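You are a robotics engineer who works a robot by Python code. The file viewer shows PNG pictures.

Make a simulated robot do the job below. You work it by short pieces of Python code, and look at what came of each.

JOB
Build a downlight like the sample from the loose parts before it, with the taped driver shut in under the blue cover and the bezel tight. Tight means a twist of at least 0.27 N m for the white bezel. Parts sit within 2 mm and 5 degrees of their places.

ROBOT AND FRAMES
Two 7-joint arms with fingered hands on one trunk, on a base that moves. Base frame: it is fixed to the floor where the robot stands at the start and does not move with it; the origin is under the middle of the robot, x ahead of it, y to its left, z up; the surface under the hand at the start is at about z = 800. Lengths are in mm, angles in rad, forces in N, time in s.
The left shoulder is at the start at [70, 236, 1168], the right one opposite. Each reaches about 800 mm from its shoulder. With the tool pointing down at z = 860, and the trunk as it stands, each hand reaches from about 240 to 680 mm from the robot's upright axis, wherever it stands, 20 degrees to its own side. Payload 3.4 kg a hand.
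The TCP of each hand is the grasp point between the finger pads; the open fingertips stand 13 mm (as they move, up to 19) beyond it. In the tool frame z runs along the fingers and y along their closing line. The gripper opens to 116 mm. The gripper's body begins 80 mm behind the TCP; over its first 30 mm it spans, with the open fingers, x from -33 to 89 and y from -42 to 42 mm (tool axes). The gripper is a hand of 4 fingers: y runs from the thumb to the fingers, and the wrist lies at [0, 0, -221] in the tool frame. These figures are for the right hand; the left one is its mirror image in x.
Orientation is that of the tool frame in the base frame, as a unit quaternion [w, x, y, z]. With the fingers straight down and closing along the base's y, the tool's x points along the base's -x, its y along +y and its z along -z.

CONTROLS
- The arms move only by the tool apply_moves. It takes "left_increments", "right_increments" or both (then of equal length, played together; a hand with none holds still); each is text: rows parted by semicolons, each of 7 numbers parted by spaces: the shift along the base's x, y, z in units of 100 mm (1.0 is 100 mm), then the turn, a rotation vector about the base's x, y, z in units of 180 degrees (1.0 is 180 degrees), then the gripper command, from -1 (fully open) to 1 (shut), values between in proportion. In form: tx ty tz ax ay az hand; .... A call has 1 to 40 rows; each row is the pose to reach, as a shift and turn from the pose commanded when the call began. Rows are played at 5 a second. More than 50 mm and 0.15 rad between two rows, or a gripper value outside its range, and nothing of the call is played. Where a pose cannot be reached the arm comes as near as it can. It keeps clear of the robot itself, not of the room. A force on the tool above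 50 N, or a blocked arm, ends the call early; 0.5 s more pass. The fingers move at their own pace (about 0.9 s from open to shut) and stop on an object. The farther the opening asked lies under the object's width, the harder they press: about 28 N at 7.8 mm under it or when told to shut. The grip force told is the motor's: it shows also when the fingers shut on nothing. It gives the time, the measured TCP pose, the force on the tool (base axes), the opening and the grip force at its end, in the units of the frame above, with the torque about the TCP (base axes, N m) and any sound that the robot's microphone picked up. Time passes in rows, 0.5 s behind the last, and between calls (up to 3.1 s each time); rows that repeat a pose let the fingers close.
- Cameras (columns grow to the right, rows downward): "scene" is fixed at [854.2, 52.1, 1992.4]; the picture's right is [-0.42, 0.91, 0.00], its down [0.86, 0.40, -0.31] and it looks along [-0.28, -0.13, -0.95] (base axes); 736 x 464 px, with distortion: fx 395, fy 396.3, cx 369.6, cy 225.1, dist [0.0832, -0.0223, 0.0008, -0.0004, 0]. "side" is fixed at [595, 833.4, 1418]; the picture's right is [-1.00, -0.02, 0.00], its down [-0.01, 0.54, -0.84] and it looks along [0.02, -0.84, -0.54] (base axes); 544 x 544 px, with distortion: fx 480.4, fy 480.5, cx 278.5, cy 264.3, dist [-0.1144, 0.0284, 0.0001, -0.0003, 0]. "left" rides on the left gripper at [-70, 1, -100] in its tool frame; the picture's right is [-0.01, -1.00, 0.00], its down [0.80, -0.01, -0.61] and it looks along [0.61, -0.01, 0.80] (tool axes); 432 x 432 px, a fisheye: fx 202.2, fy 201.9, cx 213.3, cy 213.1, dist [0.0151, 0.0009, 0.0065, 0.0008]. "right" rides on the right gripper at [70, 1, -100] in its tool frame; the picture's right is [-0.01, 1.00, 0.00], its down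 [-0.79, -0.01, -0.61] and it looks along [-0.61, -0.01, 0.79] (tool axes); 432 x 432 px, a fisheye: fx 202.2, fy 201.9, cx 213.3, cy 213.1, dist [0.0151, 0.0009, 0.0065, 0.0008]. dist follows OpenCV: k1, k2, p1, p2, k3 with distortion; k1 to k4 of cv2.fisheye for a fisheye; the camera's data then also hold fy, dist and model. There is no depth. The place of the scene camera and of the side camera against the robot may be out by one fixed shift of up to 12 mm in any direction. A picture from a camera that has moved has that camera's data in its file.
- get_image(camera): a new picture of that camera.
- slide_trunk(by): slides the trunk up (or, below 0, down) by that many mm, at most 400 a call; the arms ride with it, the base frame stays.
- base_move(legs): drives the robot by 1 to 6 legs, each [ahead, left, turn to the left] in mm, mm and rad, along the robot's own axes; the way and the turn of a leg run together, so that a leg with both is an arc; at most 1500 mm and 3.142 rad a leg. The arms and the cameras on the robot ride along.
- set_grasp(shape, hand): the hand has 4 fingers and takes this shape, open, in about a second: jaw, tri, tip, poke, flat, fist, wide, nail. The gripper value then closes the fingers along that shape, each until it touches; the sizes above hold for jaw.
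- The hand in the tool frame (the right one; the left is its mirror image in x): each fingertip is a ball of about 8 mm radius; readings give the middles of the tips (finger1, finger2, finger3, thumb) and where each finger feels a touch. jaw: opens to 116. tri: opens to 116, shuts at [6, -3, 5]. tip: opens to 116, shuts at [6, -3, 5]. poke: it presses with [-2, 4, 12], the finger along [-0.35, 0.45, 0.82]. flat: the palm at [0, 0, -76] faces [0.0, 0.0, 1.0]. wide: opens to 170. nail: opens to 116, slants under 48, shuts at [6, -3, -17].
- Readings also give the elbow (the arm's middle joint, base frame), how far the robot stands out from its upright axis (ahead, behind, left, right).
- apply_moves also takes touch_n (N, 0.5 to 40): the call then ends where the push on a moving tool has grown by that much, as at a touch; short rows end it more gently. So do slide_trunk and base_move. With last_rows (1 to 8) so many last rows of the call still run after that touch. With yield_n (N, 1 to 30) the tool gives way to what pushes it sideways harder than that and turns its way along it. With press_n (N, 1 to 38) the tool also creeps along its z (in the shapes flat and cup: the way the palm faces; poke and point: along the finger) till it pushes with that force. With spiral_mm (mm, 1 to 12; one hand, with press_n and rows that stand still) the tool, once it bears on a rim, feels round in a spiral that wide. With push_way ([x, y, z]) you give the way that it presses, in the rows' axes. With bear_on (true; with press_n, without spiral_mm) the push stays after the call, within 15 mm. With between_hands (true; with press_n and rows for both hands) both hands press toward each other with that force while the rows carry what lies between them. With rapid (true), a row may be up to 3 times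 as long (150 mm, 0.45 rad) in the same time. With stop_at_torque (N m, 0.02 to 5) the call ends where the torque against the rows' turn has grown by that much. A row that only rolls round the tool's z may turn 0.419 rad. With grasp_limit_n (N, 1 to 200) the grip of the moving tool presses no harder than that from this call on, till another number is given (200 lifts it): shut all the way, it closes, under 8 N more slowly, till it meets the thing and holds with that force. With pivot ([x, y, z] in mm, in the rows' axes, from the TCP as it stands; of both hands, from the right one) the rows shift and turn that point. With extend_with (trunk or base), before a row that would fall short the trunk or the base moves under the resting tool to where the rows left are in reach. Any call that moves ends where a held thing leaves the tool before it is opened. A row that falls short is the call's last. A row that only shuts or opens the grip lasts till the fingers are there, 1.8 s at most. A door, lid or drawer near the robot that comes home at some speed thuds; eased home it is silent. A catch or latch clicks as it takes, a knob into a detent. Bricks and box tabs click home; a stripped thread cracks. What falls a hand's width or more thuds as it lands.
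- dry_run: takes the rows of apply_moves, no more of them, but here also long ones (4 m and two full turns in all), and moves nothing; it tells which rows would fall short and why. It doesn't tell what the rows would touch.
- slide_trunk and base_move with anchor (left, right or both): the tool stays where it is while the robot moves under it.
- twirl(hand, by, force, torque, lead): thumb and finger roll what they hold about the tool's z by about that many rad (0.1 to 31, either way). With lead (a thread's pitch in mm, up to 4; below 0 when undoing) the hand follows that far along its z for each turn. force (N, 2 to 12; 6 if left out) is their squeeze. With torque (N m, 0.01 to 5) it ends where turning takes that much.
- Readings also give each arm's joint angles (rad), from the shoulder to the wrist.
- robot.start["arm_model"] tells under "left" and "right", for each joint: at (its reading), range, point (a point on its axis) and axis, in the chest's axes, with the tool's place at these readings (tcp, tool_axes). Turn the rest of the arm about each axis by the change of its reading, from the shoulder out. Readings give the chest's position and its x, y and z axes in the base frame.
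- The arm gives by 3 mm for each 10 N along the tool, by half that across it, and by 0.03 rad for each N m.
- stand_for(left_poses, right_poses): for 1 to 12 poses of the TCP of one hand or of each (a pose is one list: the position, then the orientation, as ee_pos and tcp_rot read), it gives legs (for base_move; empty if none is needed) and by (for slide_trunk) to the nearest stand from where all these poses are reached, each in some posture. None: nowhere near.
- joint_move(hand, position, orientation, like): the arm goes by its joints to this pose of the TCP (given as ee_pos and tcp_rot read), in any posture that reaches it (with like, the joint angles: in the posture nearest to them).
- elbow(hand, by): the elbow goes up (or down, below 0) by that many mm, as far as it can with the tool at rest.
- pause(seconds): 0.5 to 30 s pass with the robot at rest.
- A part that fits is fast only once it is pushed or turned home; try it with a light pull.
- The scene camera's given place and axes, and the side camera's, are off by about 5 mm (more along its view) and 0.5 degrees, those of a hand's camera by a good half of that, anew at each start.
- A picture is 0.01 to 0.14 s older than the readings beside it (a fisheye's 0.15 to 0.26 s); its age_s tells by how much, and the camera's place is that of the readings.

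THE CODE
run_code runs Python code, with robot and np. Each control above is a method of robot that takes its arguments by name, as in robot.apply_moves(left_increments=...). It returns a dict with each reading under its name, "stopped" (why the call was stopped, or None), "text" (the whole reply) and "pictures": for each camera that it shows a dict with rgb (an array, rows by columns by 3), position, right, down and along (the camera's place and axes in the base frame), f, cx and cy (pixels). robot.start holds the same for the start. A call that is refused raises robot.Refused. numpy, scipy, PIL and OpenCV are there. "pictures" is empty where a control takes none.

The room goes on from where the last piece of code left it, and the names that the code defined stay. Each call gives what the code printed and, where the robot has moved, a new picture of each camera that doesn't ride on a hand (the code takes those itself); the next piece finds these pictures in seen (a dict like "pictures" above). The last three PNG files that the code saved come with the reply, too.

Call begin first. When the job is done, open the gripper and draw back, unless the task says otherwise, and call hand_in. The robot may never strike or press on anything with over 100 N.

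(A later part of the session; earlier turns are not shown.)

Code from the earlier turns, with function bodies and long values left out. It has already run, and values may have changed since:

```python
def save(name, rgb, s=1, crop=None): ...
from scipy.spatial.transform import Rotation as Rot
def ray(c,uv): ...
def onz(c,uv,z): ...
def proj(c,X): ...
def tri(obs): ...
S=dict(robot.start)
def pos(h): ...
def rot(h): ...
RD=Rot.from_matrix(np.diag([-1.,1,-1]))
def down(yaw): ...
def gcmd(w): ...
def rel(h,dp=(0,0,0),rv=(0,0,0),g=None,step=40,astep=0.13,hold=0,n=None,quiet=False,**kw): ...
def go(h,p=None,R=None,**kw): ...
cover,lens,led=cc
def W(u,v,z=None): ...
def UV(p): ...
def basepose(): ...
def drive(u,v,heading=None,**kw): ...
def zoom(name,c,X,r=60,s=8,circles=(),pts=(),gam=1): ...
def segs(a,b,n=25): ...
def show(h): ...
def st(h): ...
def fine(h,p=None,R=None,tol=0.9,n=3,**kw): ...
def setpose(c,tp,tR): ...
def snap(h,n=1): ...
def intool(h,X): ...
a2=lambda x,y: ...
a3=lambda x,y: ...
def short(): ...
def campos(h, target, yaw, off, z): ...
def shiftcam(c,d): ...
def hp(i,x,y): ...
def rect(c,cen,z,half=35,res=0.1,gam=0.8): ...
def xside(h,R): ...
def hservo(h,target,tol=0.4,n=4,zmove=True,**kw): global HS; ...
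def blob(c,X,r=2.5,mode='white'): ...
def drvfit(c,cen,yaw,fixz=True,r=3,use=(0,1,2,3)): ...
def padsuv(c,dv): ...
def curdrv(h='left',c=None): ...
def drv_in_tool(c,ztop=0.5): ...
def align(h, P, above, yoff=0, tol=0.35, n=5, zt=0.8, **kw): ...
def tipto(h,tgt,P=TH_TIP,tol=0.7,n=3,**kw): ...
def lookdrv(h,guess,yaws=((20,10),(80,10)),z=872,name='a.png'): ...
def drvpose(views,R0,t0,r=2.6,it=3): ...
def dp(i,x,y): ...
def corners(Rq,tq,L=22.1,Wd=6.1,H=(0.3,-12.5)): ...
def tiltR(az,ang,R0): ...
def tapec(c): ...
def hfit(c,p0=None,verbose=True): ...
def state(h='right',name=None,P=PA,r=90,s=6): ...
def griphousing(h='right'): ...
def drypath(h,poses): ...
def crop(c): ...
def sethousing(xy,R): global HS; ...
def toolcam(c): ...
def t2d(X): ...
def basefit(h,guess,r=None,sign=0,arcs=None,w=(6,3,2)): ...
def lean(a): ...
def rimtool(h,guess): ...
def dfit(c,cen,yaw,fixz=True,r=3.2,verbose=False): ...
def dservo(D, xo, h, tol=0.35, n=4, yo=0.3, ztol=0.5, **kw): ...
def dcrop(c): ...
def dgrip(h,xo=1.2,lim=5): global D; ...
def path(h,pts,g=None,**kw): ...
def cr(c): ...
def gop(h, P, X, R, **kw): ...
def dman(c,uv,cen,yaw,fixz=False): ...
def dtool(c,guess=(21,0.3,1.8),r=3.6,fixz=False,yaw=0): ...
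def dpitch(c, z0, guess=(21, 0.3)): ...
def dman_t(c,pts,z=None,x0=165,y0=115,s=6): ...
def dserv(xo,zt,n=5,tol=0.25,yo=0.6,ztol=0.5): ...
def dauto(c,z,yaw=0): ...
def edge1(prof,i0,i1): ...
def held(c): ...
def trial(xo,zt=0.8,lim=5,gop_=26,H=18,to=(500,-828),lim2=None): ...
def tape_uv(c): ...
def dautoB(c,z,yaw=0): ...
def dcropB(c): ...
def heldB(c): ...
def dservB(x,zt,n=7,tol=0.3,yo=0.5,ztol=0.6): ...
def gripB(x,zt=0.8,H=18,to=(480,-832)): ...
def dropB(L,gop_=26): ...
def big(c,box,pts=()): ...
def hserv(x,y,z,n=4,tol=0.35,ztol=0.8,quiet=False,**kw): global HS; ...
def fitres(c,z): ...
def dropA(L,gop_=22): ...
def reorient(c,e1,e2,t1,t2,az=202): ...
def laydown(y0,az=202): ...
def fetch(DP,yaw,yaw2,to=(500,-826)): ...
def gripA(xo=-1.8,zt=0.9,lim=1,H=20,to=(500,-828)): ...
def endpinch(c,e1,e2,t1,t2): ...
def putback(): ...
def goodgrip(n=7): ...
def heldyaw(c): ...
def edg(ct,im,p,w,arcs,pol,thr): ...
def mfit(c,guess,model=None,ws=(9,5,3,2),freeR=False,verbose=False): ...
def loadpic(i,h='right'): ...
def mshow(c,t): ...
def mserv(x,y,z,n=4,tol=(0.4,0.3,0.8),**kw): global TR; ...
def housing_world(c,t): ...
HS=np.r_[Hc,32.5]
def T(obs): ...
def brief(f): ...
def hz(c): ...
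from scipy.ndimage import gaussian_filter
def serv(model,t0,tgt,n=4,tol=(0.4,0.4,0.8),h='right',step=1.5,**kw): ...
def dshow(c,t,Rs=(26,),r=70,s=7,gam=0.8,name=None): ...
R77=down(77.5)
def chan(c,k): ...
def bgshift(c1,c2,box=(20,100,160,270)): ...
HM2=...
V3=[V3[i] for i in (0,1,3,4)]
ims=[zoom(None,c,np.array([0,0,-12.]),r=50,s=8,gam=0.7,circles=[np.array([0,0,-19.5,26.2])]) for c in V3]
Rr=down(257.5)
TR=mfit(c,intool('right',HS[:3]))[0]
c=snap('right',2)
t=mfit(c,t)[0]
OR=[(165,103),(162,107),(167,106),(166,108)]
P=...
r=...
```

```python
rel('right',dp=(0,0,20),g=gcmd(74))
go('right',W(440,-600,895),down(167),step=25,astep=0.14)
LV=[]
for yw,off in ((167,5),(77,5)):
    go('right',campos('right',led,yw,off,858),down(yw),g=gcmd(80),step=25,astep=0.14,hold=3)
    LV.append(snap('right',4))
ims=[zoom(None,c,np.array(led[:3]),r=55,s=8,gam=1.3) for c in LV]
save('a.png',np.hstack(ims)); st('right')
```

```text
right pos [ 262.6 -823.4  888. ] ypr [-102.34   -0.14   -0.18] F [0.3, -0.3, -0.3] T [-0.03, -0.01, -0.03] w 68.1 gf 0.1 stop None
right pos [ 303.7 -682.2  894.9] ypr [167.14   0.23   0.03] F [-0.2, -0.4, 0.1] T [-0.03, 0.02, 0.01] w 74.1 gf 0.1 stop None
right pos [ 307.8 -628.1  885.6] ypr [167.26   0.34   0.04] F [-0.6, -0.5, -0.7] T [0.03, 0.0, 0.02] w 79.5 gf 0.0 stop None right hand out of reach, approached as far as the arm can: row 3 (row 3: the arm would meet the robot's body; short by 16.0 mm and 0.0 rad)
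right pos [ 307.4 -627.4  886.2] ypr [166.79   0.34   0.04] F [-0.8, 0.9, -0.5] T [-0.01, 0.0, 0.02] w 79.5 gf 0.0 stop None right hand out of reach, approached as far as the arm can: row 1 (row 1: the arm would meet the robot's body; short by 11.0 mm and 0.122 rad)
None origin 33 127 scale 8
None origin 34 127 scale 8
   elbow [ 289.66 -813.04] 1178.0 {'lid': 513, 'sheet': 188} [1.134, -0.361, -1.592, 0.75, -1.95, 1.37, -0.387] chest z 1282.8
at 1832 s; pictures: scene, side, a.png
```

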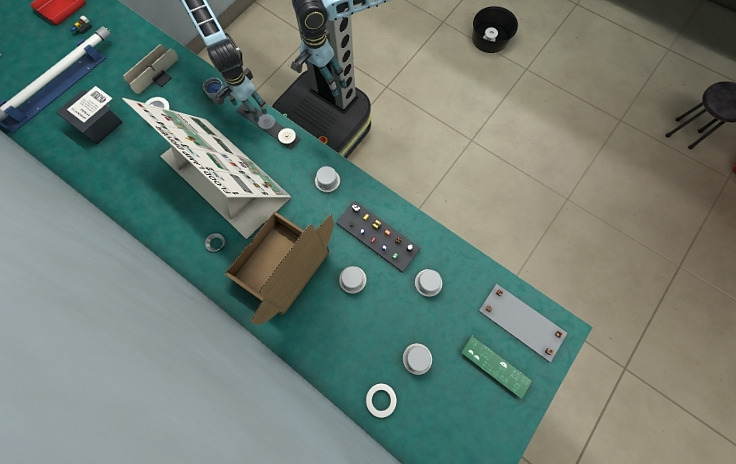

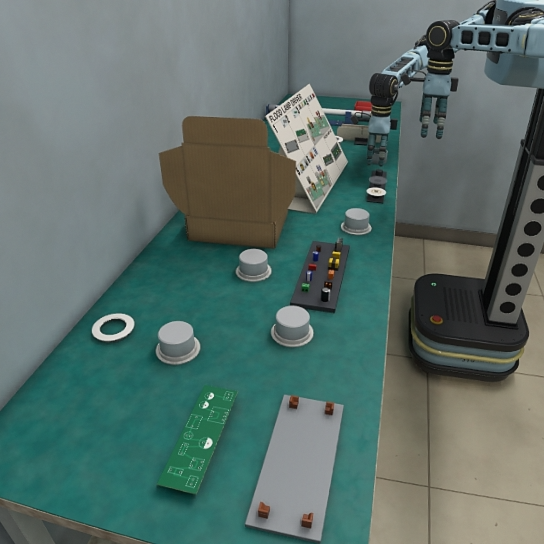

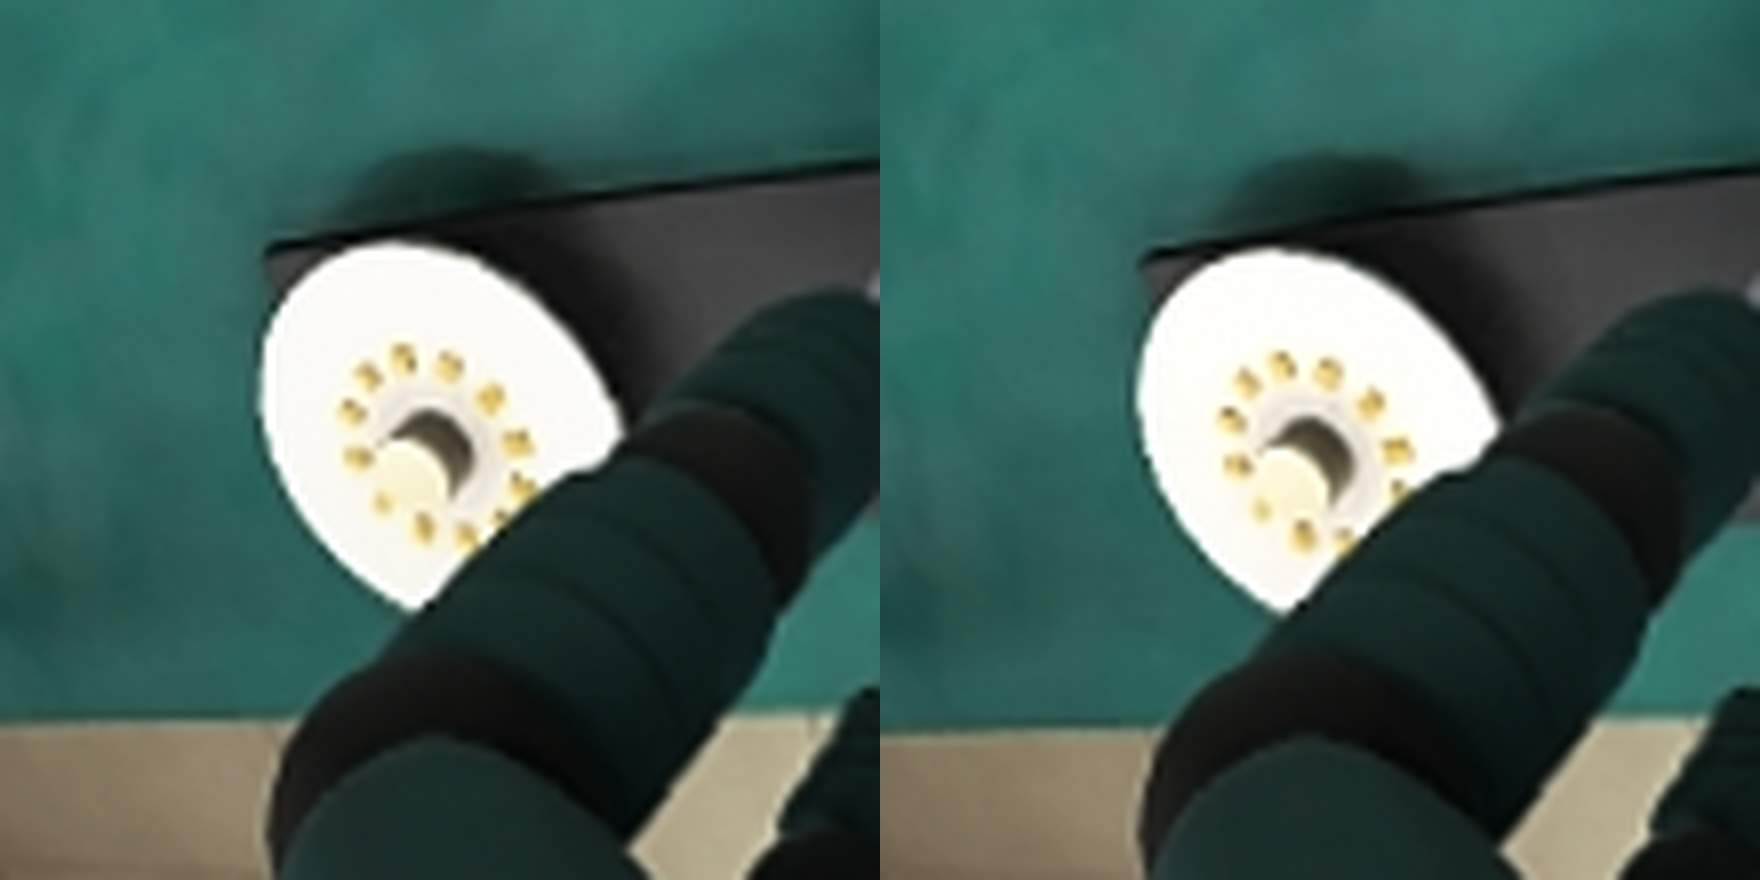

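```python
go('right',W(425,-700,910),down(130),step=25,astep=0.14)
drive(-5,-500)
print(basepose(), UV(pos('right')), UV(pos('left')))
LV=[]
for yw,off in ((167,5),(77,5)):
    go('right',campos('right',led,yw,off,858),down(yw),g=gcmd(80),step=25,astep=0.14,hold=3)
    LV.append(snap('right',4))
ims=[zoom(None,c,np.array(led[:3]),r=60,s=7,gam=1.3) for c in LV]
save('a.png',np.hstack(ims)); st('right')
```

```text
right pos [ 266.3 -772.4  907.5] ypr [129.69  -0.41   0.06] F [0.9, 0.8, 0.4] T [0.03, 0.0, 0.05] w 79.5 gf 0.1 stop None
base [-105.4  -491.     -0.21] [  -0.14 -502.19] None stands out [507.0, 263.0, 575.0, 343.0]
[-105.4  -491.     -0.21] [ 422.97 -503.63] [ 300.71 -133.74]
right pos [ 318.4 -494.4  857.7] ypr [166.9   -0.13   0.1 ] F [-0.5, -1.4, -0.4] T [-0.03, -0.04, -0.01] w 79.5 gf 0.0 stop None
right pos [ 321.3 -490.9  858.2] ypr [77.25  0.25 -0.05] F [-0.3, -0.2, 0.0] T [-0.01, 0.01, -0.01] w 79.5 gf 0.0 stop None
None origin 156 111 scale 7
None origin 153 109 scale 7
   elbow [ 296.3  -691.35] 1135.7 {'lid': 391, 'sheet': 215} [0.988, -0.079, -1.485, 1.136, -2.152, 1.443, 1.244] chest z 1282.3
at 1842 s; pictures: scene, side, a.png
```

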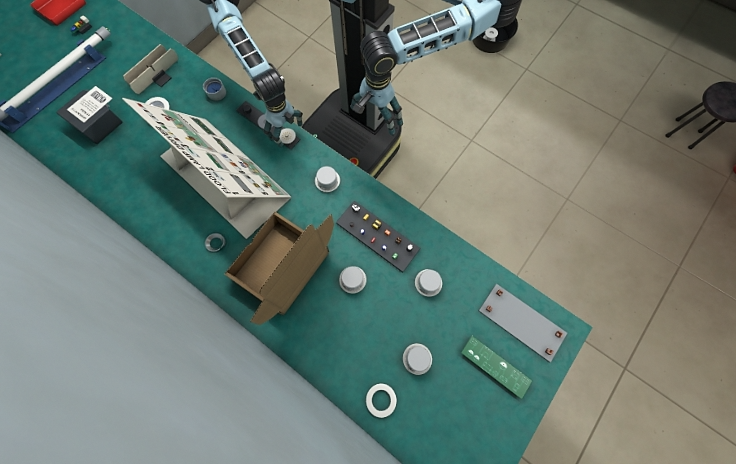

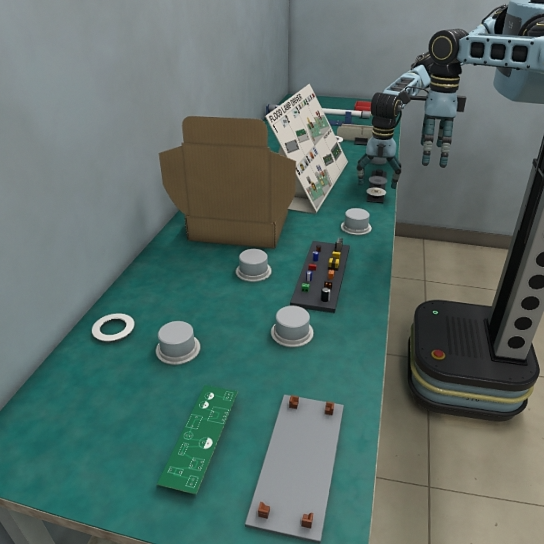

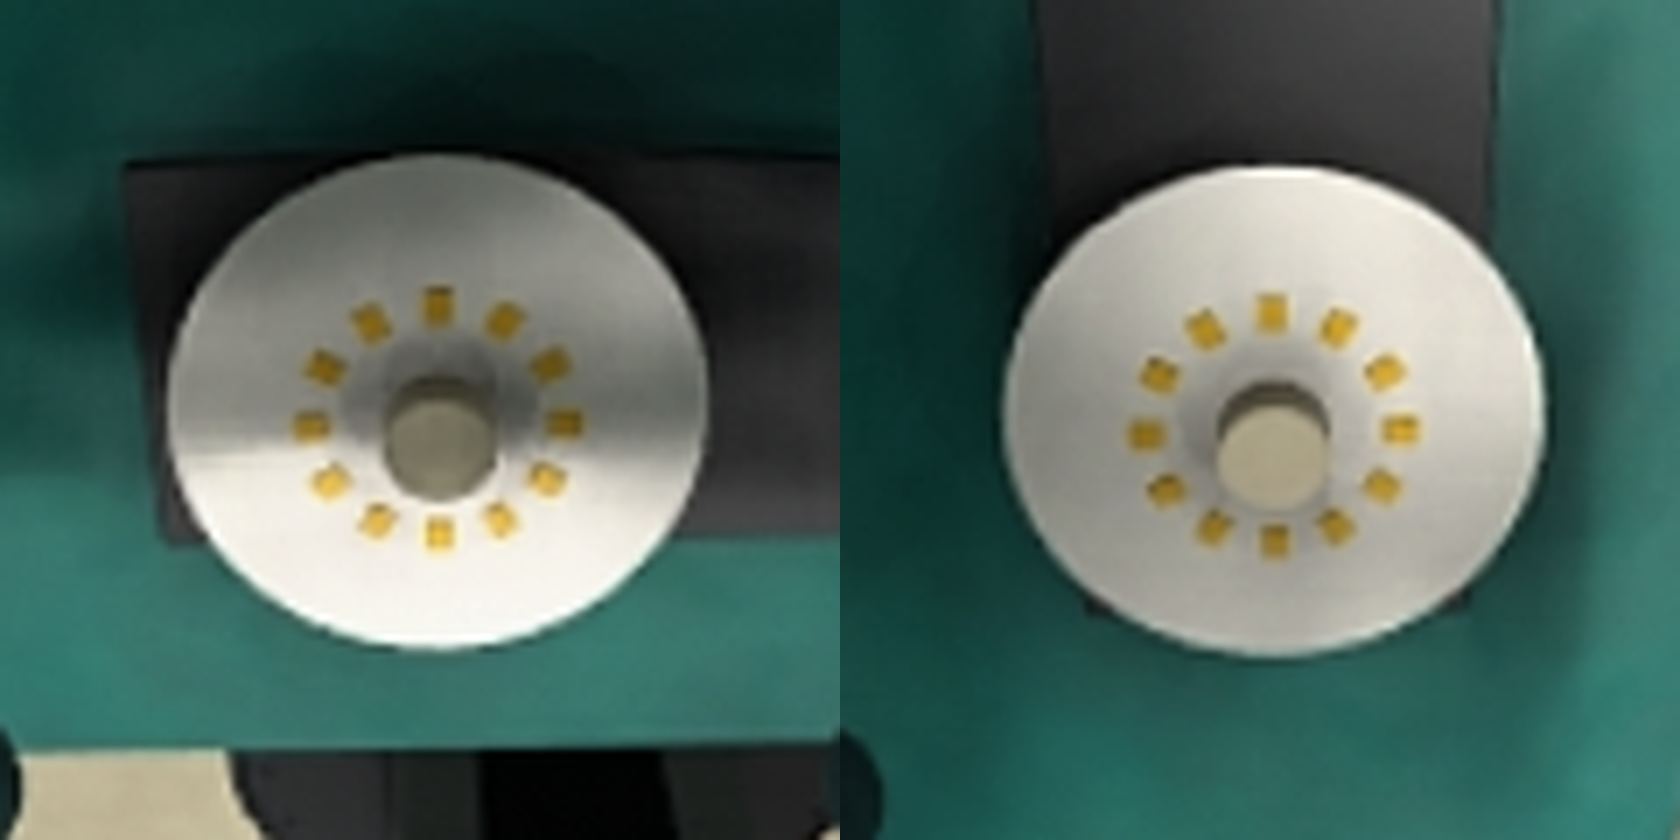

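```python
def discmodel(R,ch='R',pol=-1,thr=6): return [{'dz':0,'R':R,'arcs':[(115,245)],'ch':ch,'pol':pol,'thr':thr},{'dz':0,'R':R,'arcs':[(-40,40)],'ch':ch,'pol':pol,'thr':thr}]
LM=discmodel(29.2)
for c in LV:
    t,q=mfit(c,c['tR'].inv().apply(np.array(led[:3])-c['tp']),LM); print(t,q,c['tp']+c['tR'].apply(t))
rel('right',g=gcmd(72),hold=1,quiet=True)
c,t=serv(LM,t,(17.8,0.6,18),n=2,tol=(0.8,0.8,1.5))
c,t=serv(LM,t,(17.8,0.6,4.3),n=5,tol=(0.4,0.4,0.5),touch_n=2)
print(pos('right')+rot('right').apply(t))
save('a.png',dshow(c,t,Rs=(29.2,),r=80,s=6,gam=1))
```

```text
[ 3.98  1.98 35.53] [(-0.0, 0.14, 52), (-0.0, 0.1, 32)] [ 321.91 -497.17  822.17]
[ 4.18 -0.72 36.6 ] [(0.0, 0.07, 52), (0.0, 0.1, 32)] [ 320.92 -495.18  821.61]
  in tool [ 4.1  -0.73 36.47] z 858.1 [(-0.0, 0.07, 52), (-0.05, 0.1, 32)]
  in tool [17.03 -0.21 17.53] z 840.1 [(0.0, 0.06, 52), (0.01, 0.09, 32)]
  in tool [18.41  0.39 17.68] z 840.0 [(0.0, 0.06, 52), (0.0, 0.16, 32)]
  in tool [18.41  0.39 17.7 ] z 840.0 [(0.0, 0.06, 52), (-0.0, 0.12, 32)]
  in tool [18.21  0.59  5.06] z 826.7 [(0.0, 0.05, 52), (0.0, 0.08, 32)]
  in tool [17.78  1.39  3.96] z 825.2 [(-0.0, 0.05, 52), (0.04, 0.15, 32)]
  in tool [16.82  0.76  3.51] z 827.2 [(0.0, 0.06, 52), (0.0, 0.08, 32)]
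  in tool [17.72  0.53  4.74] z 828.5 [(0.0, 0.05, 52), (-0.0, 0.12, 32)]
[ 321.17 -494.48  823.82]
None origin 136 92 scale 6
at 1849 s; pictures: scene, side, a.png
```

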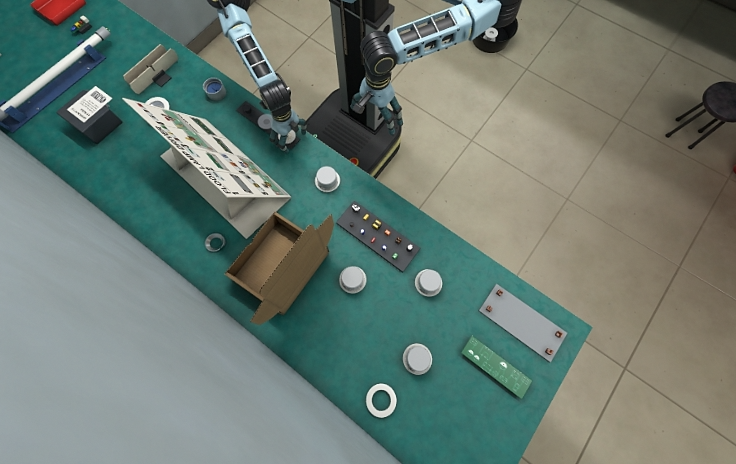

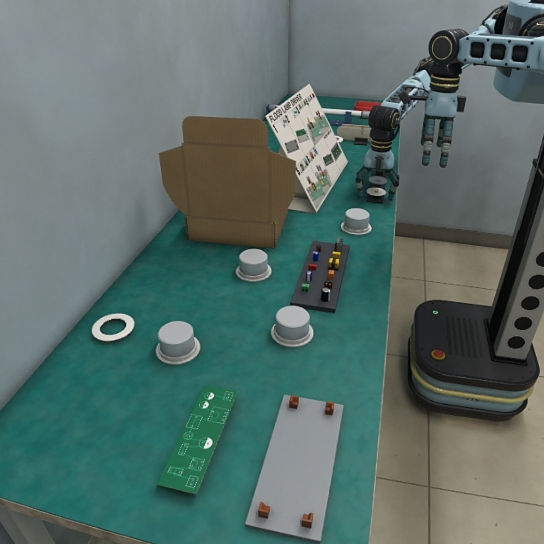

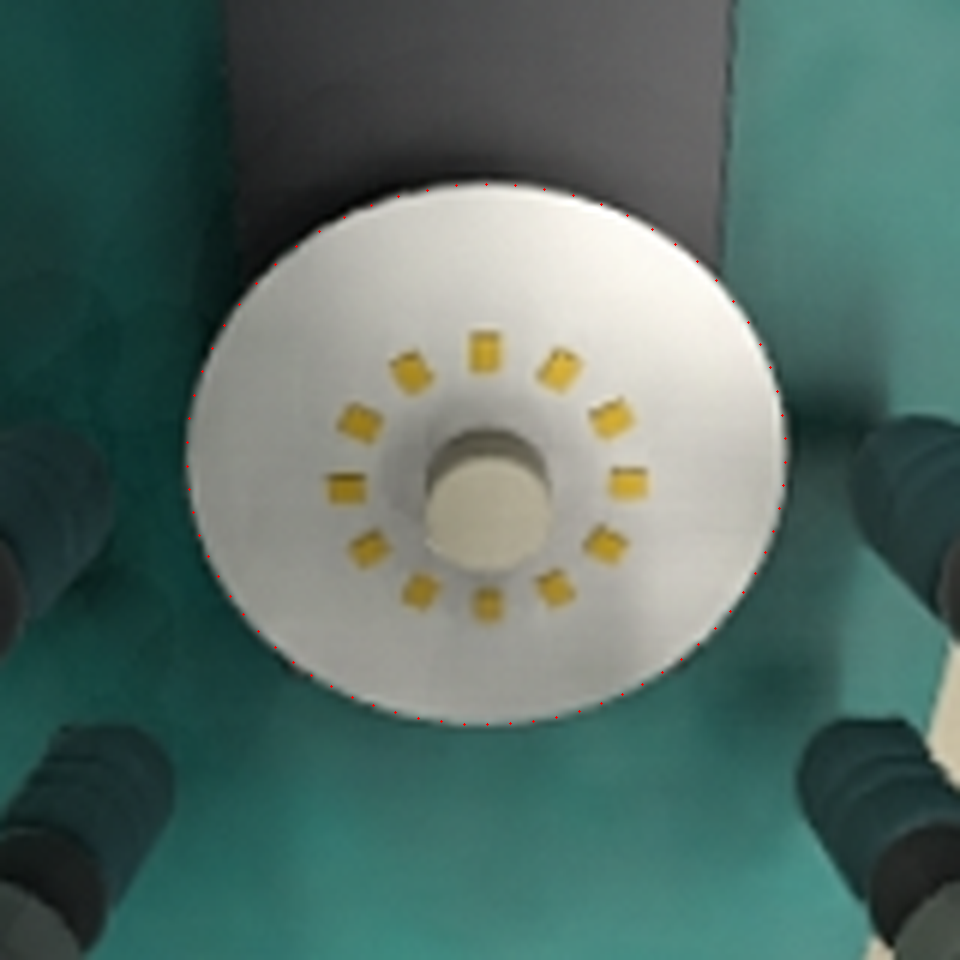

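```python
LM=discmodel(29.4)
c,t=serv(LM,t,(17.8,0.6,4.2),n=5,tol=(0.45,0.45,0.55),touch_n=2)
rel('right',g=gcmd(63),hold=2,quiet=True)
r=rel('right',g=1,hold=9,grasp_limit_n=3.5)
print(S['right_touch'],S['right_fingertips'])
c=snap('right',3); t,q=mfit(c,t,LM); print(t,q); a=dshow(c,t,Rs=(29.4,),r=80,s=6,gam=1)
r=rel('right',dp=(0,0,6),step=1.5,hold=2)
print(S['right_touch'],S['right_fingertips'])
c=snap('right',3); t,q=mfit(c,t,LM); print(t,q)
save('a.png',np.hstack([a,dshow(c,t,Rs=(29.4,),r=80,s=6,gam=1)]))
```

```text
in tool [17.37  0.54  5.47] z 828.5 [(0.0, 0.06, 52), (0.0, 0.15, 32)]
  in tool [17.29  0.13  4.88] z 825.7 [(0.0, 0.05, 52), (-0.0, 0.08, 32)]
  in tool [18.22  0.66  3.77] z 825.8 [(-0.0, 0.05, 52), (0.0, 0.12, 32)]
right pos [ 326.5 -476.9  825.8] ypr [77.34  0.34 -0.13] F [-0.4, 1.4, -0.1] T [0.01, -0.01, 0.01] w 36.0 gf 2.8 stop None
[[18.5, 29.2, 5.3], None, None, [19.1, -28.5, 4.1]] [[19.4, 35.3, 4.9], [-18.5, 7.0, 3.8], [-18.9, -6.1, 3.8], [19.0, -35.1, 4.6]]
[19.4   0.54  2.08] [(0.0, 0.06, 52), (-0.0, 0.08, 32)]
None origin 136 91 scale 6
right pos [ 326.  -476.2  831.4] ypr [77.34  0.25 -0.05] F [-0.1, -0.8, 0.0] T [-0.01, -0.01, -0.03] w 35.3 gf 3.9 stop None
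[[18.6, 29.5, 5.4], None, None, [19.0, -29.7, 4.5]] [[19.4, 35.3, 4.9], [-18.5, 7.0, 3.8], [-18.9, -6.1, 3.8], [19.0, -35.1, 4.6]]
[19.52  0.46  2.23] [(0.01, 0.1, 52), (0.0, 0.08, 32)]
None origin 136 91 scale 6
at 1856 s; pictures: scene, side, a.png
```

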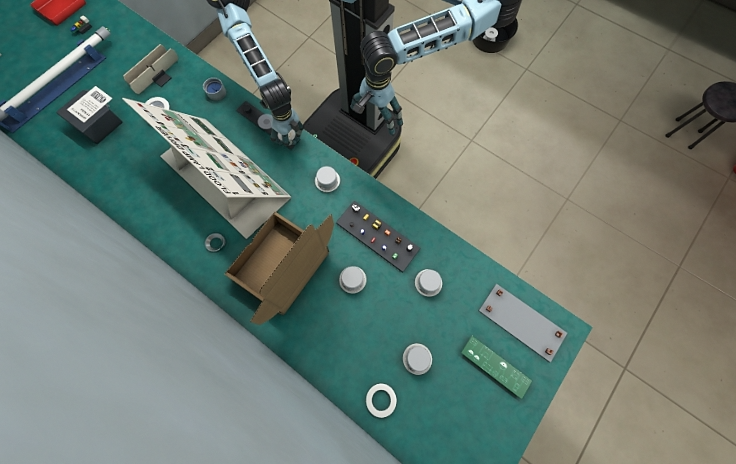

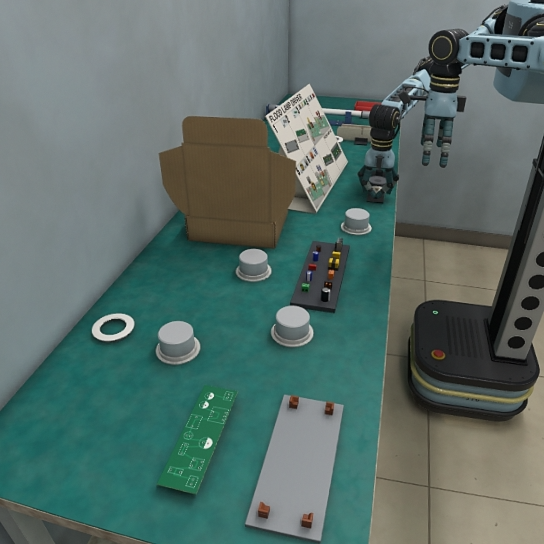

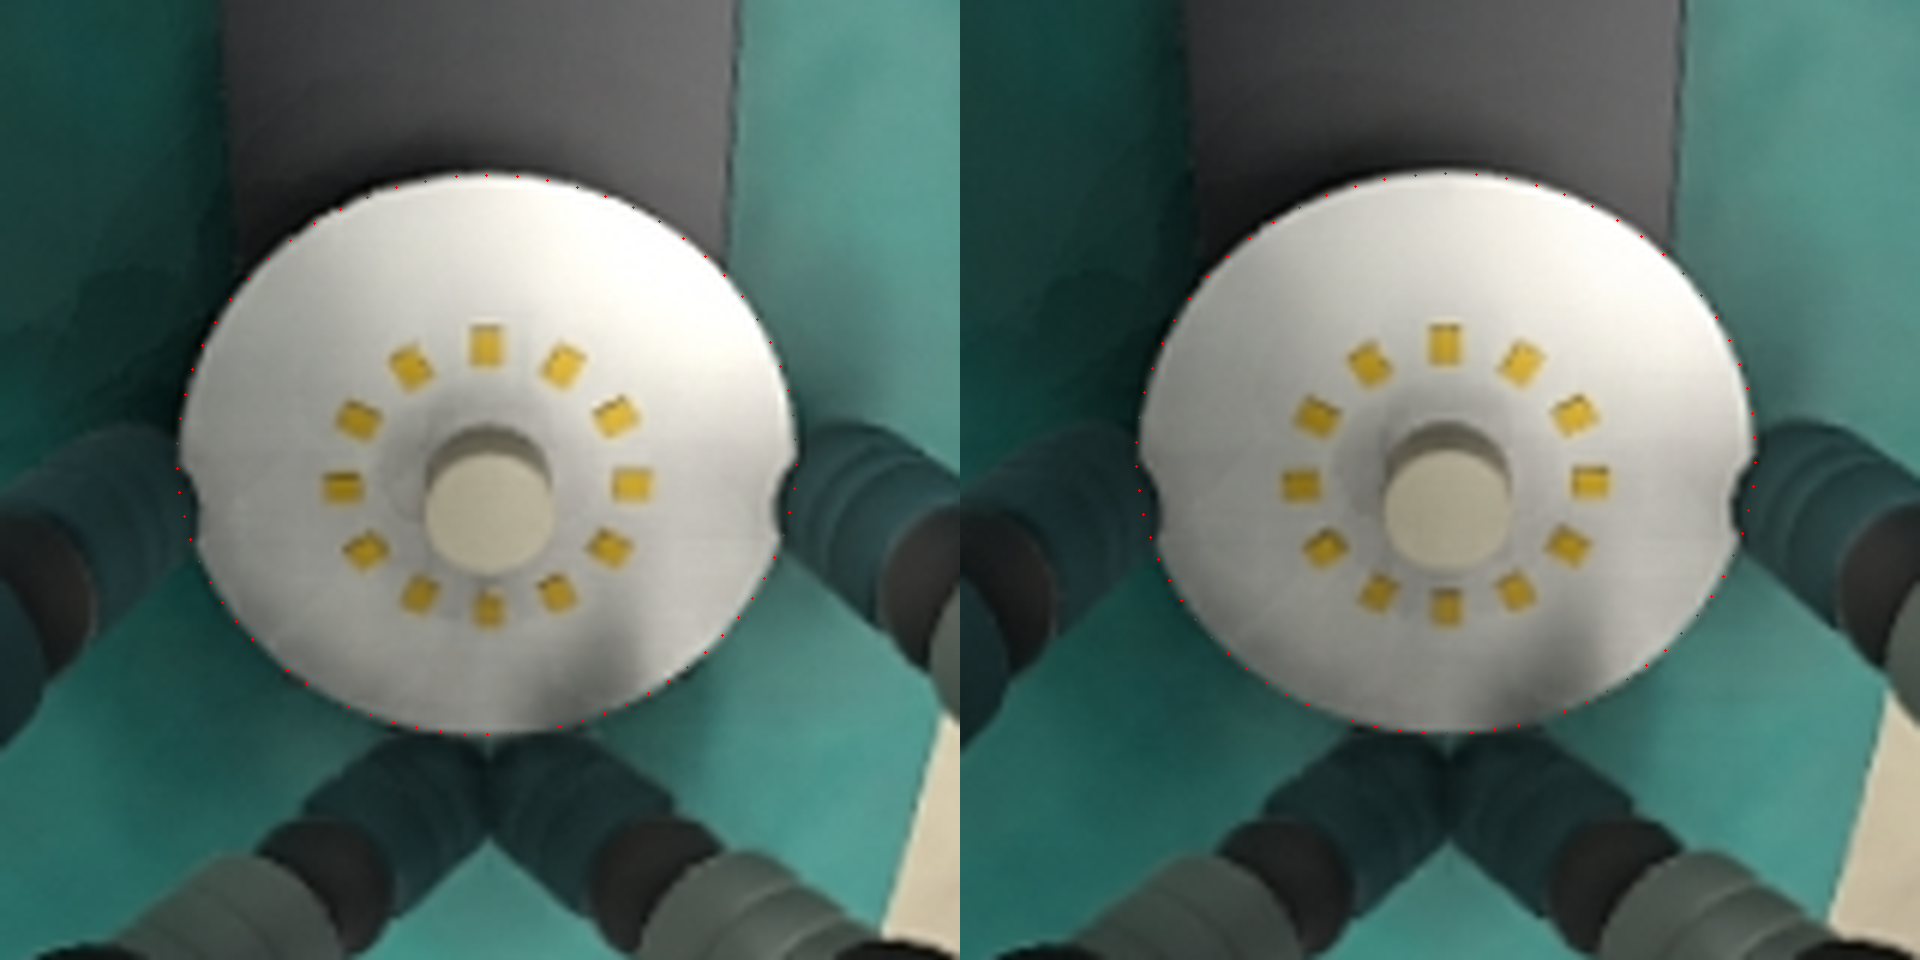

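```python
from scipy.optimize import least_squares
def tfit(c,t,model,ws=(3,2)):
    ct=toolcam(c); p=t2d(np.array(t,float)); o=np.array(ct['position'])
    D=[]
    for m in model:
        e=edg(ct,chan(ct,m['ch']),np.r_[p+[0,0,m['dz']],m['R']],ws[0],m['arcs'],m['pol'],m['thr']); D.append(ray(ct,e))
    def res(x):
        n=Rot.from_rotvec([x[3],x[4],0]).apply([0,0,1]); out=[]
        for m,d in zip(model,D):
            cen=x[:3]+n*m['dz']; s=((cen-o)@n)/(d@n); out.append(np.linalg.norm(o+d*s[:,None]-cen,axis=1)-m['R'])
        return np.concatenate(out)
    r=least_squares(res,np.r_[p,0,0],loss='cauchy',f_scale=0.3)
    return RD.inv().apply(r.x[:3]).round(2),np.degrees(r.x[3:]).round(1),np.median(abs(r.fun)).round(3)
LM5=[{'dz':0,'R':29.4,'arcs':[(105,255),(-60,60)],'ch':'R','pol':-1,'thr':6}]
c=snap('right',5); print(tfit(c,t,LM5))
for cc in LV:
    t_=mfit(cc,cc['tR'].inv().apply(np.array(led[:3])-cc['tp']),LM)[0]; print(t_,tfit(cc,t_,LM5))
```

```text
(array([19.26,  0.47,  3.39]), array([ 0.2, -1.9]), np.float64(0.053))
[ 3.53  2.   36.47] (array([ 3.18,  2.07, 37.57]), array([-0.4, -1.5]), np.float64(0.078))
[ 3.74 -0.72 37.55] (array([ 3.67, -0.7 , 37.75]), array([-0.3, -0.2]), np.float64(0.072))
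at 1856 s; pictures: none, as the robot has not moved
```

```python
rel('right',dp=(0,0,40),step=8)
go('right',np.r_[(HS[:3]-R77.apply([19.2,0.6,0]))[:2],868],R77,step=20,hold=2)
c=snap('right',3); tl,q=mfit(c,t,LM); print(tl,q,tfit(c,tl,LM5))
th,q=mfit(c,intool('right',HS[:3]),HM2); print(th,q)
save('a.png',mshow(c,th))
```

```text
right pos [ 328.  -476.3  869.5] ypr [77.34  0.25 -0.05] F [0.1, -0.6, 0.5] T [-0.01, -0.01, 0.03] w 35.3 gf 3.8 stop None
right pos [ 269.5 -784.5  871.3] ypr [77.25 -0.18  0.14] F [0.1, 0.3, 0.6] T [0.01, -0.01, -0.04] w 35.3 gf 4.1 stop None
[19.72  0.36  1.96] [(-0.01, 0.17, 52), (0.03, 0.21, 31)] (array([19.29,  0.37,  4.  ]), array([ 0.9, -3.3]), np.float64(0.063))
[19.43 -1.21 30.56] [(-0.03, 0.17, 41), (0.03, 0.16, 24), (-0.01, 0.04, 20)]
None origin 133 73 scale 6
at 1861 s; pictures: scene, side, a.png
```

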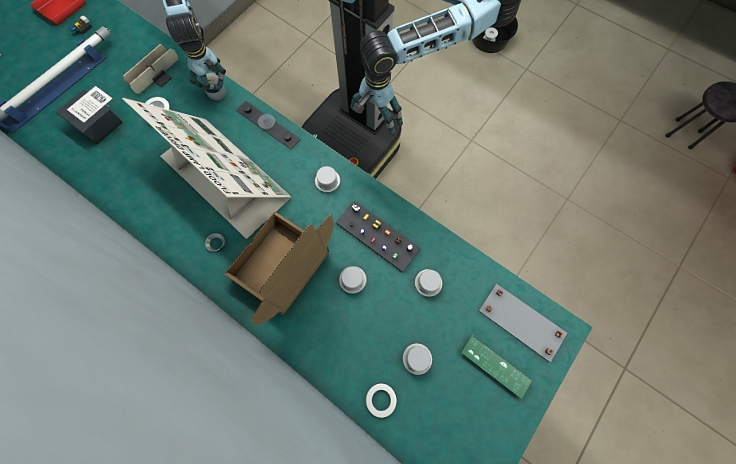

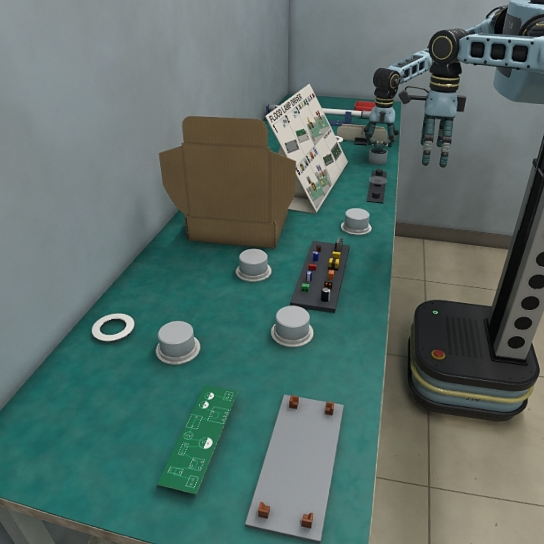

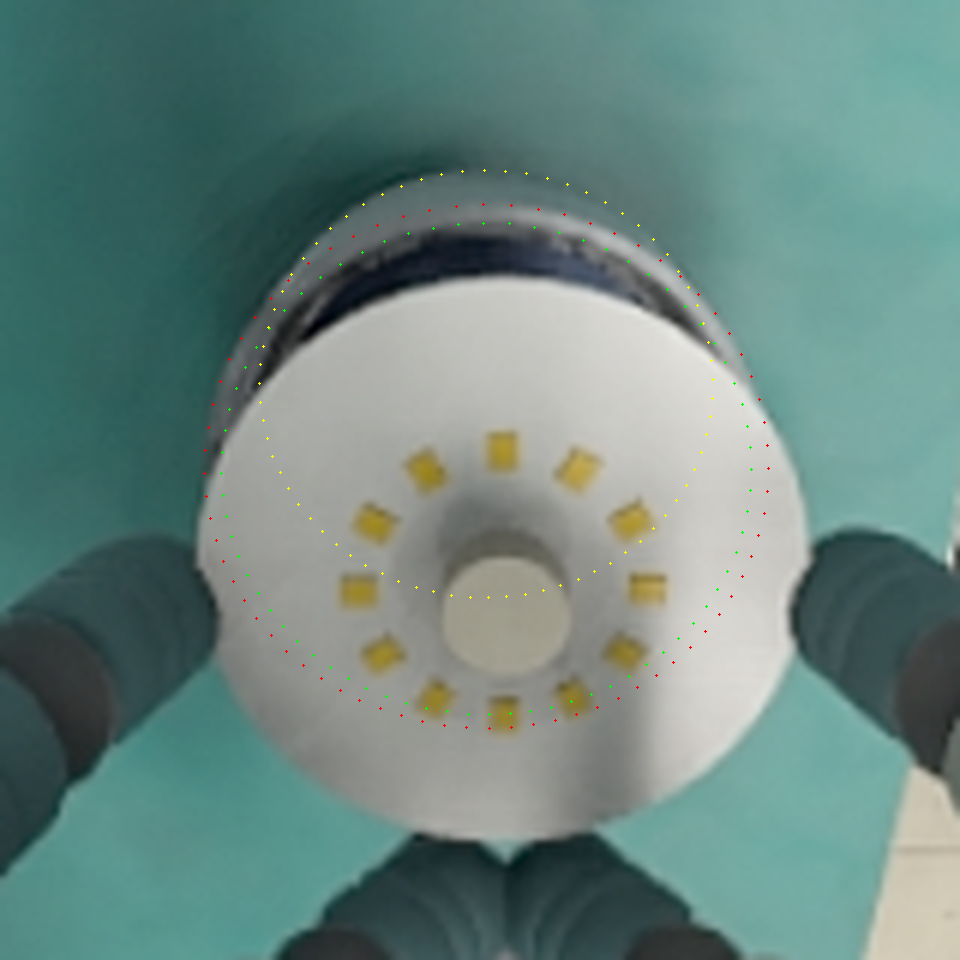

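```python
HM3=[{'dz':0,'R':30.6,'arcs':[(135,225)],'ch':'L','pol':1,'thr':6},{'dz':0,'R':32.68,'arcs':[(108,135),(225,252)],'ch':'C','pol':1,'thr':4},{'dz':-38.5,'R':32.67,'arcs':[(140,220)],'ch':'C','pol':1,'thr':4}]
c,th=serv(HM3,th,(19.2,0.55,15.0),n=5,tol=(0.4,0.35,1.1),touch_n=2)
c=snap('right',4); th,q=mfit(c,th,HM3); print(th,q,mfit(c,th,HM2),'rim z',pos('right')[2]-th[2]); print(tfit(c,tl,[dict(LM5[0],arcs=[(135,225),(-60,60),(100,115),(245,260)])]))
save('a.png',mshow(c,th))
```

```text
in tool [19.5  -1.32 30.64] z 871.3 [(-0.07, 0.19, 33), (-0.04, 0.07, 20), (0.2, 0.29, 20)]
  in tool [18.26  1.29 14.18] z 854.1 [(-0.05, 0.11, 33), (-0.07, 0.13, 20), (0.16, 0.24, 21)]
  in tool [18.12  1.27 13.87] z 854.2 [(-0.02, 0.12, 28), (-0.01, 0.15, 19), (0.17, 0.18, 20)]
  in tool [19.62  0.24 14.48] z 854.0 [(-0.06, 0.11, 36), (0.01, 0.05, 20), (0.15, 0.15, 21)]
  in tool [19.57  0.29 14.94] z 854.9 [(-0.06, 0.09, 36), (-0.06, 0.06, 20), (0.22, 0.3, 21)]
[19.54  0.28 15.  ] [(-0.05, 0.09, 36), (-0.03, 0.07, 20), (0.19, 0.3, 22)] (array([19.49,  0.34, 15.17]), [(0.0, 0.12, 49), (0.0, 0.07, 24), (0.0, 0.06, 26)]) rim z 839.8976393031633
(array([19.38,  0.34,  3.79]), array([ 0.6, -3. ]), np.float64(0.064))
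None origin 136 82 scale 6
at 1865 s; pictures: scene, side, a.png
```

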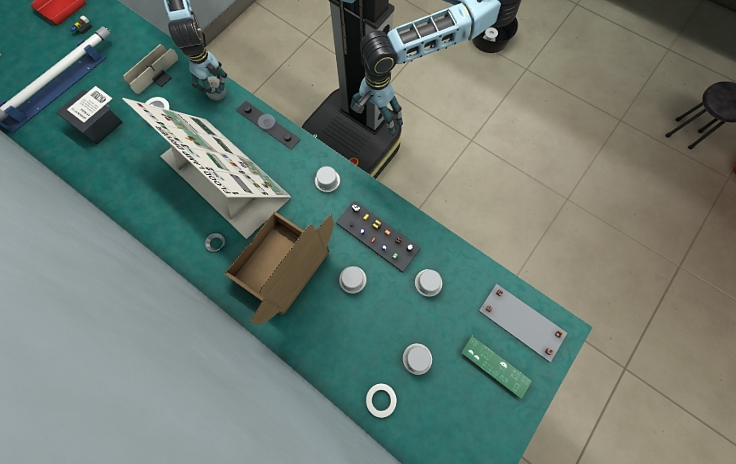

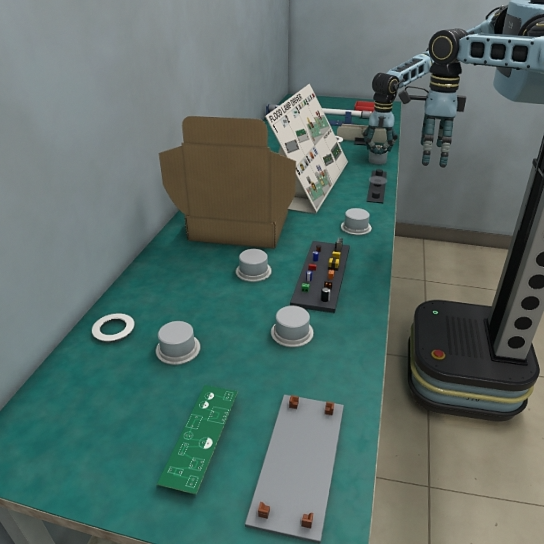

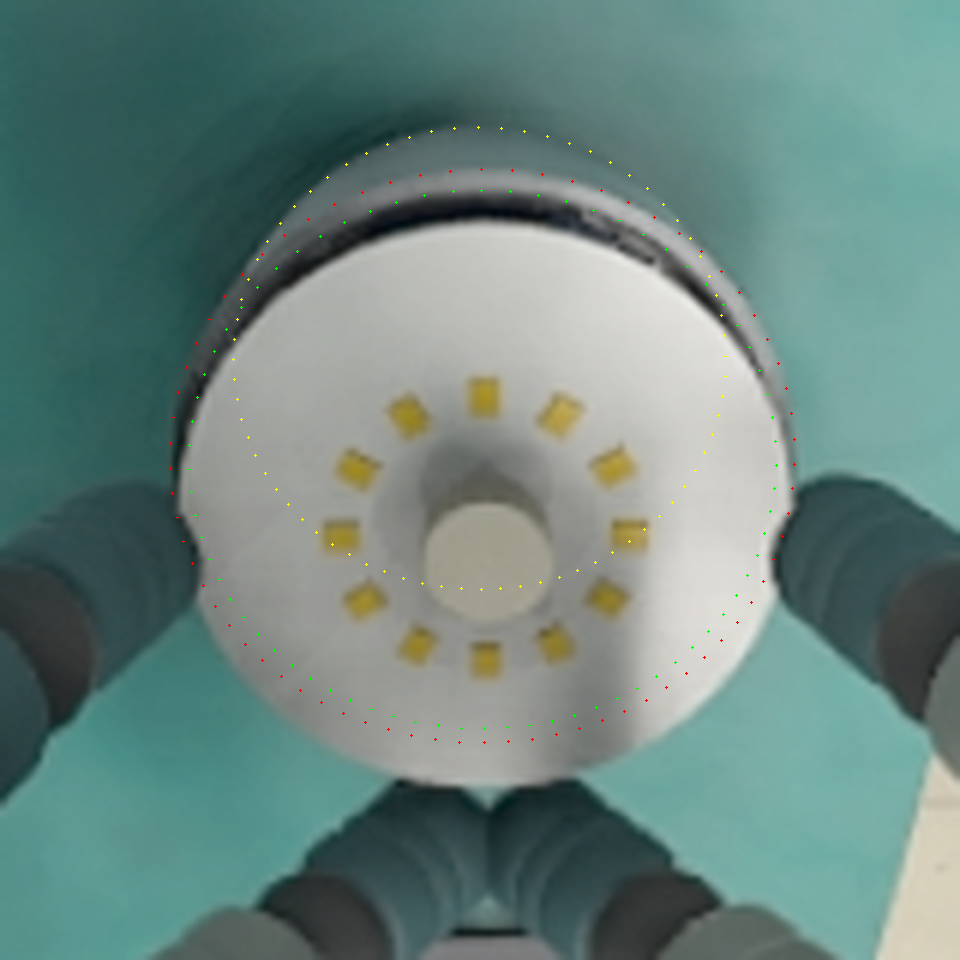

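```python
r=rel('right',g=gcmd(66),hold=5)
c2=snap('right',3); th2,q=mfit(c2,th,HM2); print(th2,q)
save('a.png',mshow(c2,th2))
```

```text
right pos [ 270.7 -786.6  855.1] ypr [77.25 -0.2   0.3 ] F [-0.4, -0.1, 0.4] T [-0.03, 0.0, 0.0] w 66.2 gf 0.0 stop None
[19.44  0.43 14.82] [(-0.12, 0.24, 49), (0.06, 0.12, 24), (-0.0, 0.03, 32)]
None origin 136 82 scale 6
at 1868 s; pictures: scene, side, a.png
```

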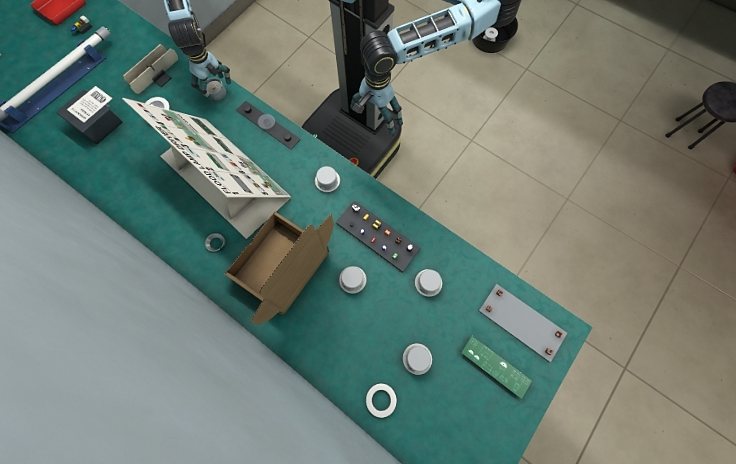

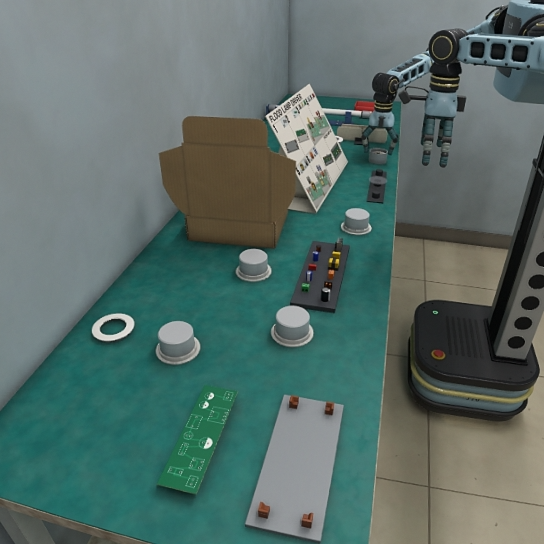

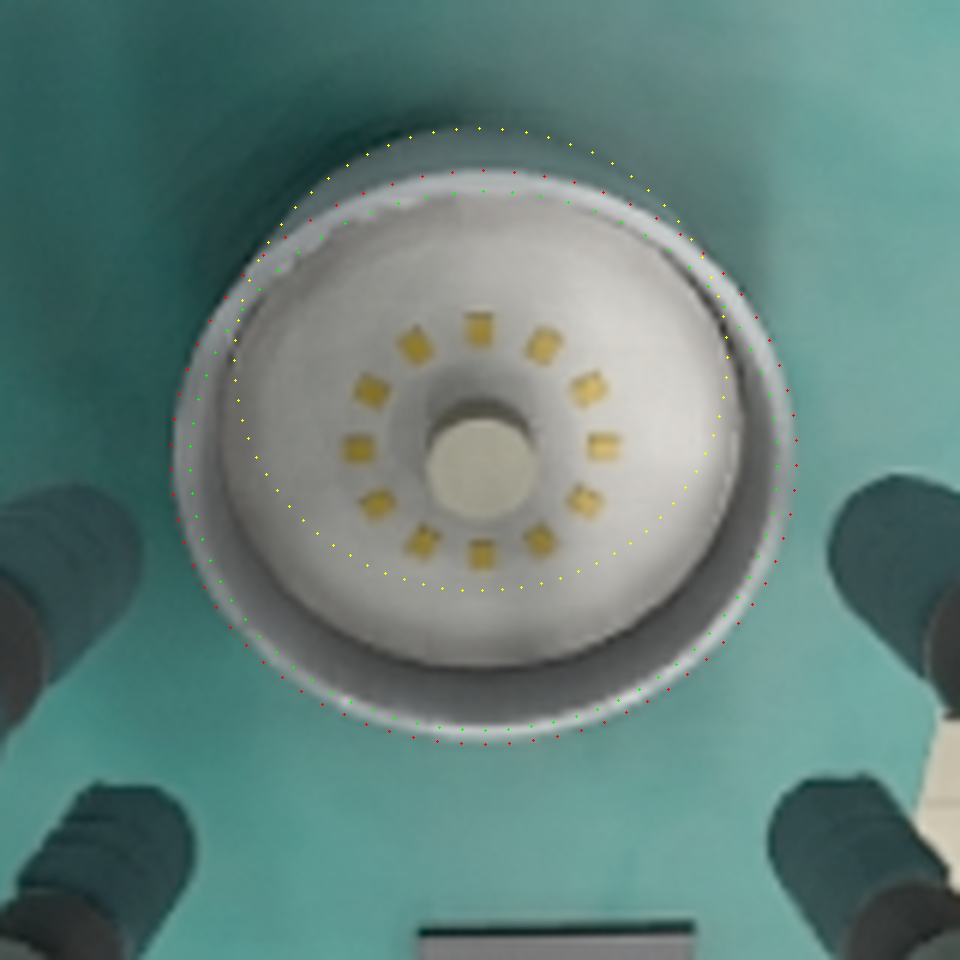

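```python
rel('right',dp=(0,0,14),g=gcmd(95),step=8)
from scipy import ndimage as ni
HM4=[{'dz':0,'R':32.68,'arcs':[(-115,115)],'ch':'C','pol':1,'thr':4}]
def views(target,yaws,z=868,off=15,model=HM4,h='right'):
    out=[]
    for yw in yaws:
        go(h,campos(h,target,yw,off,z),down(yw),step=25,astep=0.14,hold=3,quiet=True)
        c=snap(h,4); t,q=mfit(c,intool(h,target[:3]),model); X=c['tp']+c['tR'].apply(t); print(yw,'rim',X.round(2),q)
        e=shiftcam(c,-X)
        if np.linalg.norm(np.array(e['position']))>400: e=shiftcam(c,X)
        e['X']=X; out.append(e)
    return out
def leds(c,z,rad=13.6):
    a=c['rgb'].astype(float); y=gaussian_filter((a[...,0]+a[...,1])/2-a[...,2],0.6)
    u0=np.ravel(proj(c,np.array([0,0,z]))); m=np.zeros(y.shape,bool); m[int(u0[1])-30:int(u0[1])+31,int(u0[0])-30:int(u0[0])+31]=1
    th=np.median(y[m])+0.45*(y[m].max()-np.median(y[m]))
    lab,n=ni.label((y>th)&m); out=[]
    for i in range(1,n+1):
        if (lab==i).sum()<3: continue
        v,u=ni.center_of_mass((y-th)*(lab==i)); X=np.ravel(onz(c,np.array([u,v]),z))
        if abs(np.hypot(*X[:2])-rad)<3.5: out.append(((u,v),X))
    return out
def ledpose(Vs,z=-11,rad=13.6):
    L=[leds(c,z,rad) for c in Vs]; print([len(l) for l in L]); P=[]
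    ref=max(L,key=len)
    for uv,X in ref:
        obs=[]
        for c,l in zip(Vs,L):
            if not l: continue
            j=int(np.argmin([np.linalg.norm(Y-X) for _,Y in l]))
            if np.linalg.norm(l[j][1]-X)<3.3: obs.append((c,np.array(l[j][0])))
        if len(obs)>=2: P.append(tri(obs)[0])
    P=np.array(P); A=np.c_[P[:,:2],np.ones(len(P))]; k=np.linalg.lstsq(A,P[:,2],rcond=None)[0]
    B=np.c_[2*P[:,:2],np.ones(len(P))]; cc=np.linalg.lstsq(B,(P[:,:2]**2).sum(1),rcond=None)[0]
    print('n',len(P),'centre',cc[:2].round(2),'ring r',np.sqrt(cc[2]+cc[0]**2+cc[1]**2).round(2),'z',k[2].round(2),'tilt deg',np.degrees(k[:2]).round(2))
    return P
V4=views(HS,(77,-3,90,167,250)); V4=[V4[i] for i in (0,1,3,4)]
P=ledpose(V4)
ims=[zoom(None,c,np.array([0,0,-10.]),r=50,s=8,gam=1,circles=[np.array([0,0,-11.7,29.3]),np.array([0,0,0,32.5])]) for c in V4]
save('a.png',np.vstack([np.hstack(ims[:2]),np.hstack(ims[2:])]))
```

```text
right pos [ 271.4 -786.6  869.2] ypr [77.25 -0.18  0.14] F [0.0, 0.1, -0.2] T [-0.04, 0.02, -0.01] w 95.5 gf 0.1 stop None
77 rim [ 266.74 -806.01  839.86] [(-0.0, 0.08, 92)]
-3 rim [ 268.13 -806.95  841.39] [(0.0, 0.09, 92)]
90 rim [ 266.89 -805.77  839.42] [(0.0, 0.09, 92)]
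167 rim [ 265.81 -806.54  841.08] [(-0.01, 0.1, 92)]
250 rim [ 265.84 -806.21  841.03] [(0.0, 0.08, 92)]
[12, 12, 12, 12]
n 12 centre [0.17 0.38] ring r 13.64 z -11.19 tilt deg [-0.22  0.24]
None origin 166 107 scale 8
None origin 163 107 scale 8
None origin 165 105 scale 8
None origin 164 108 scale 8
at 1881 s; pictures: scene, side, a.png
```

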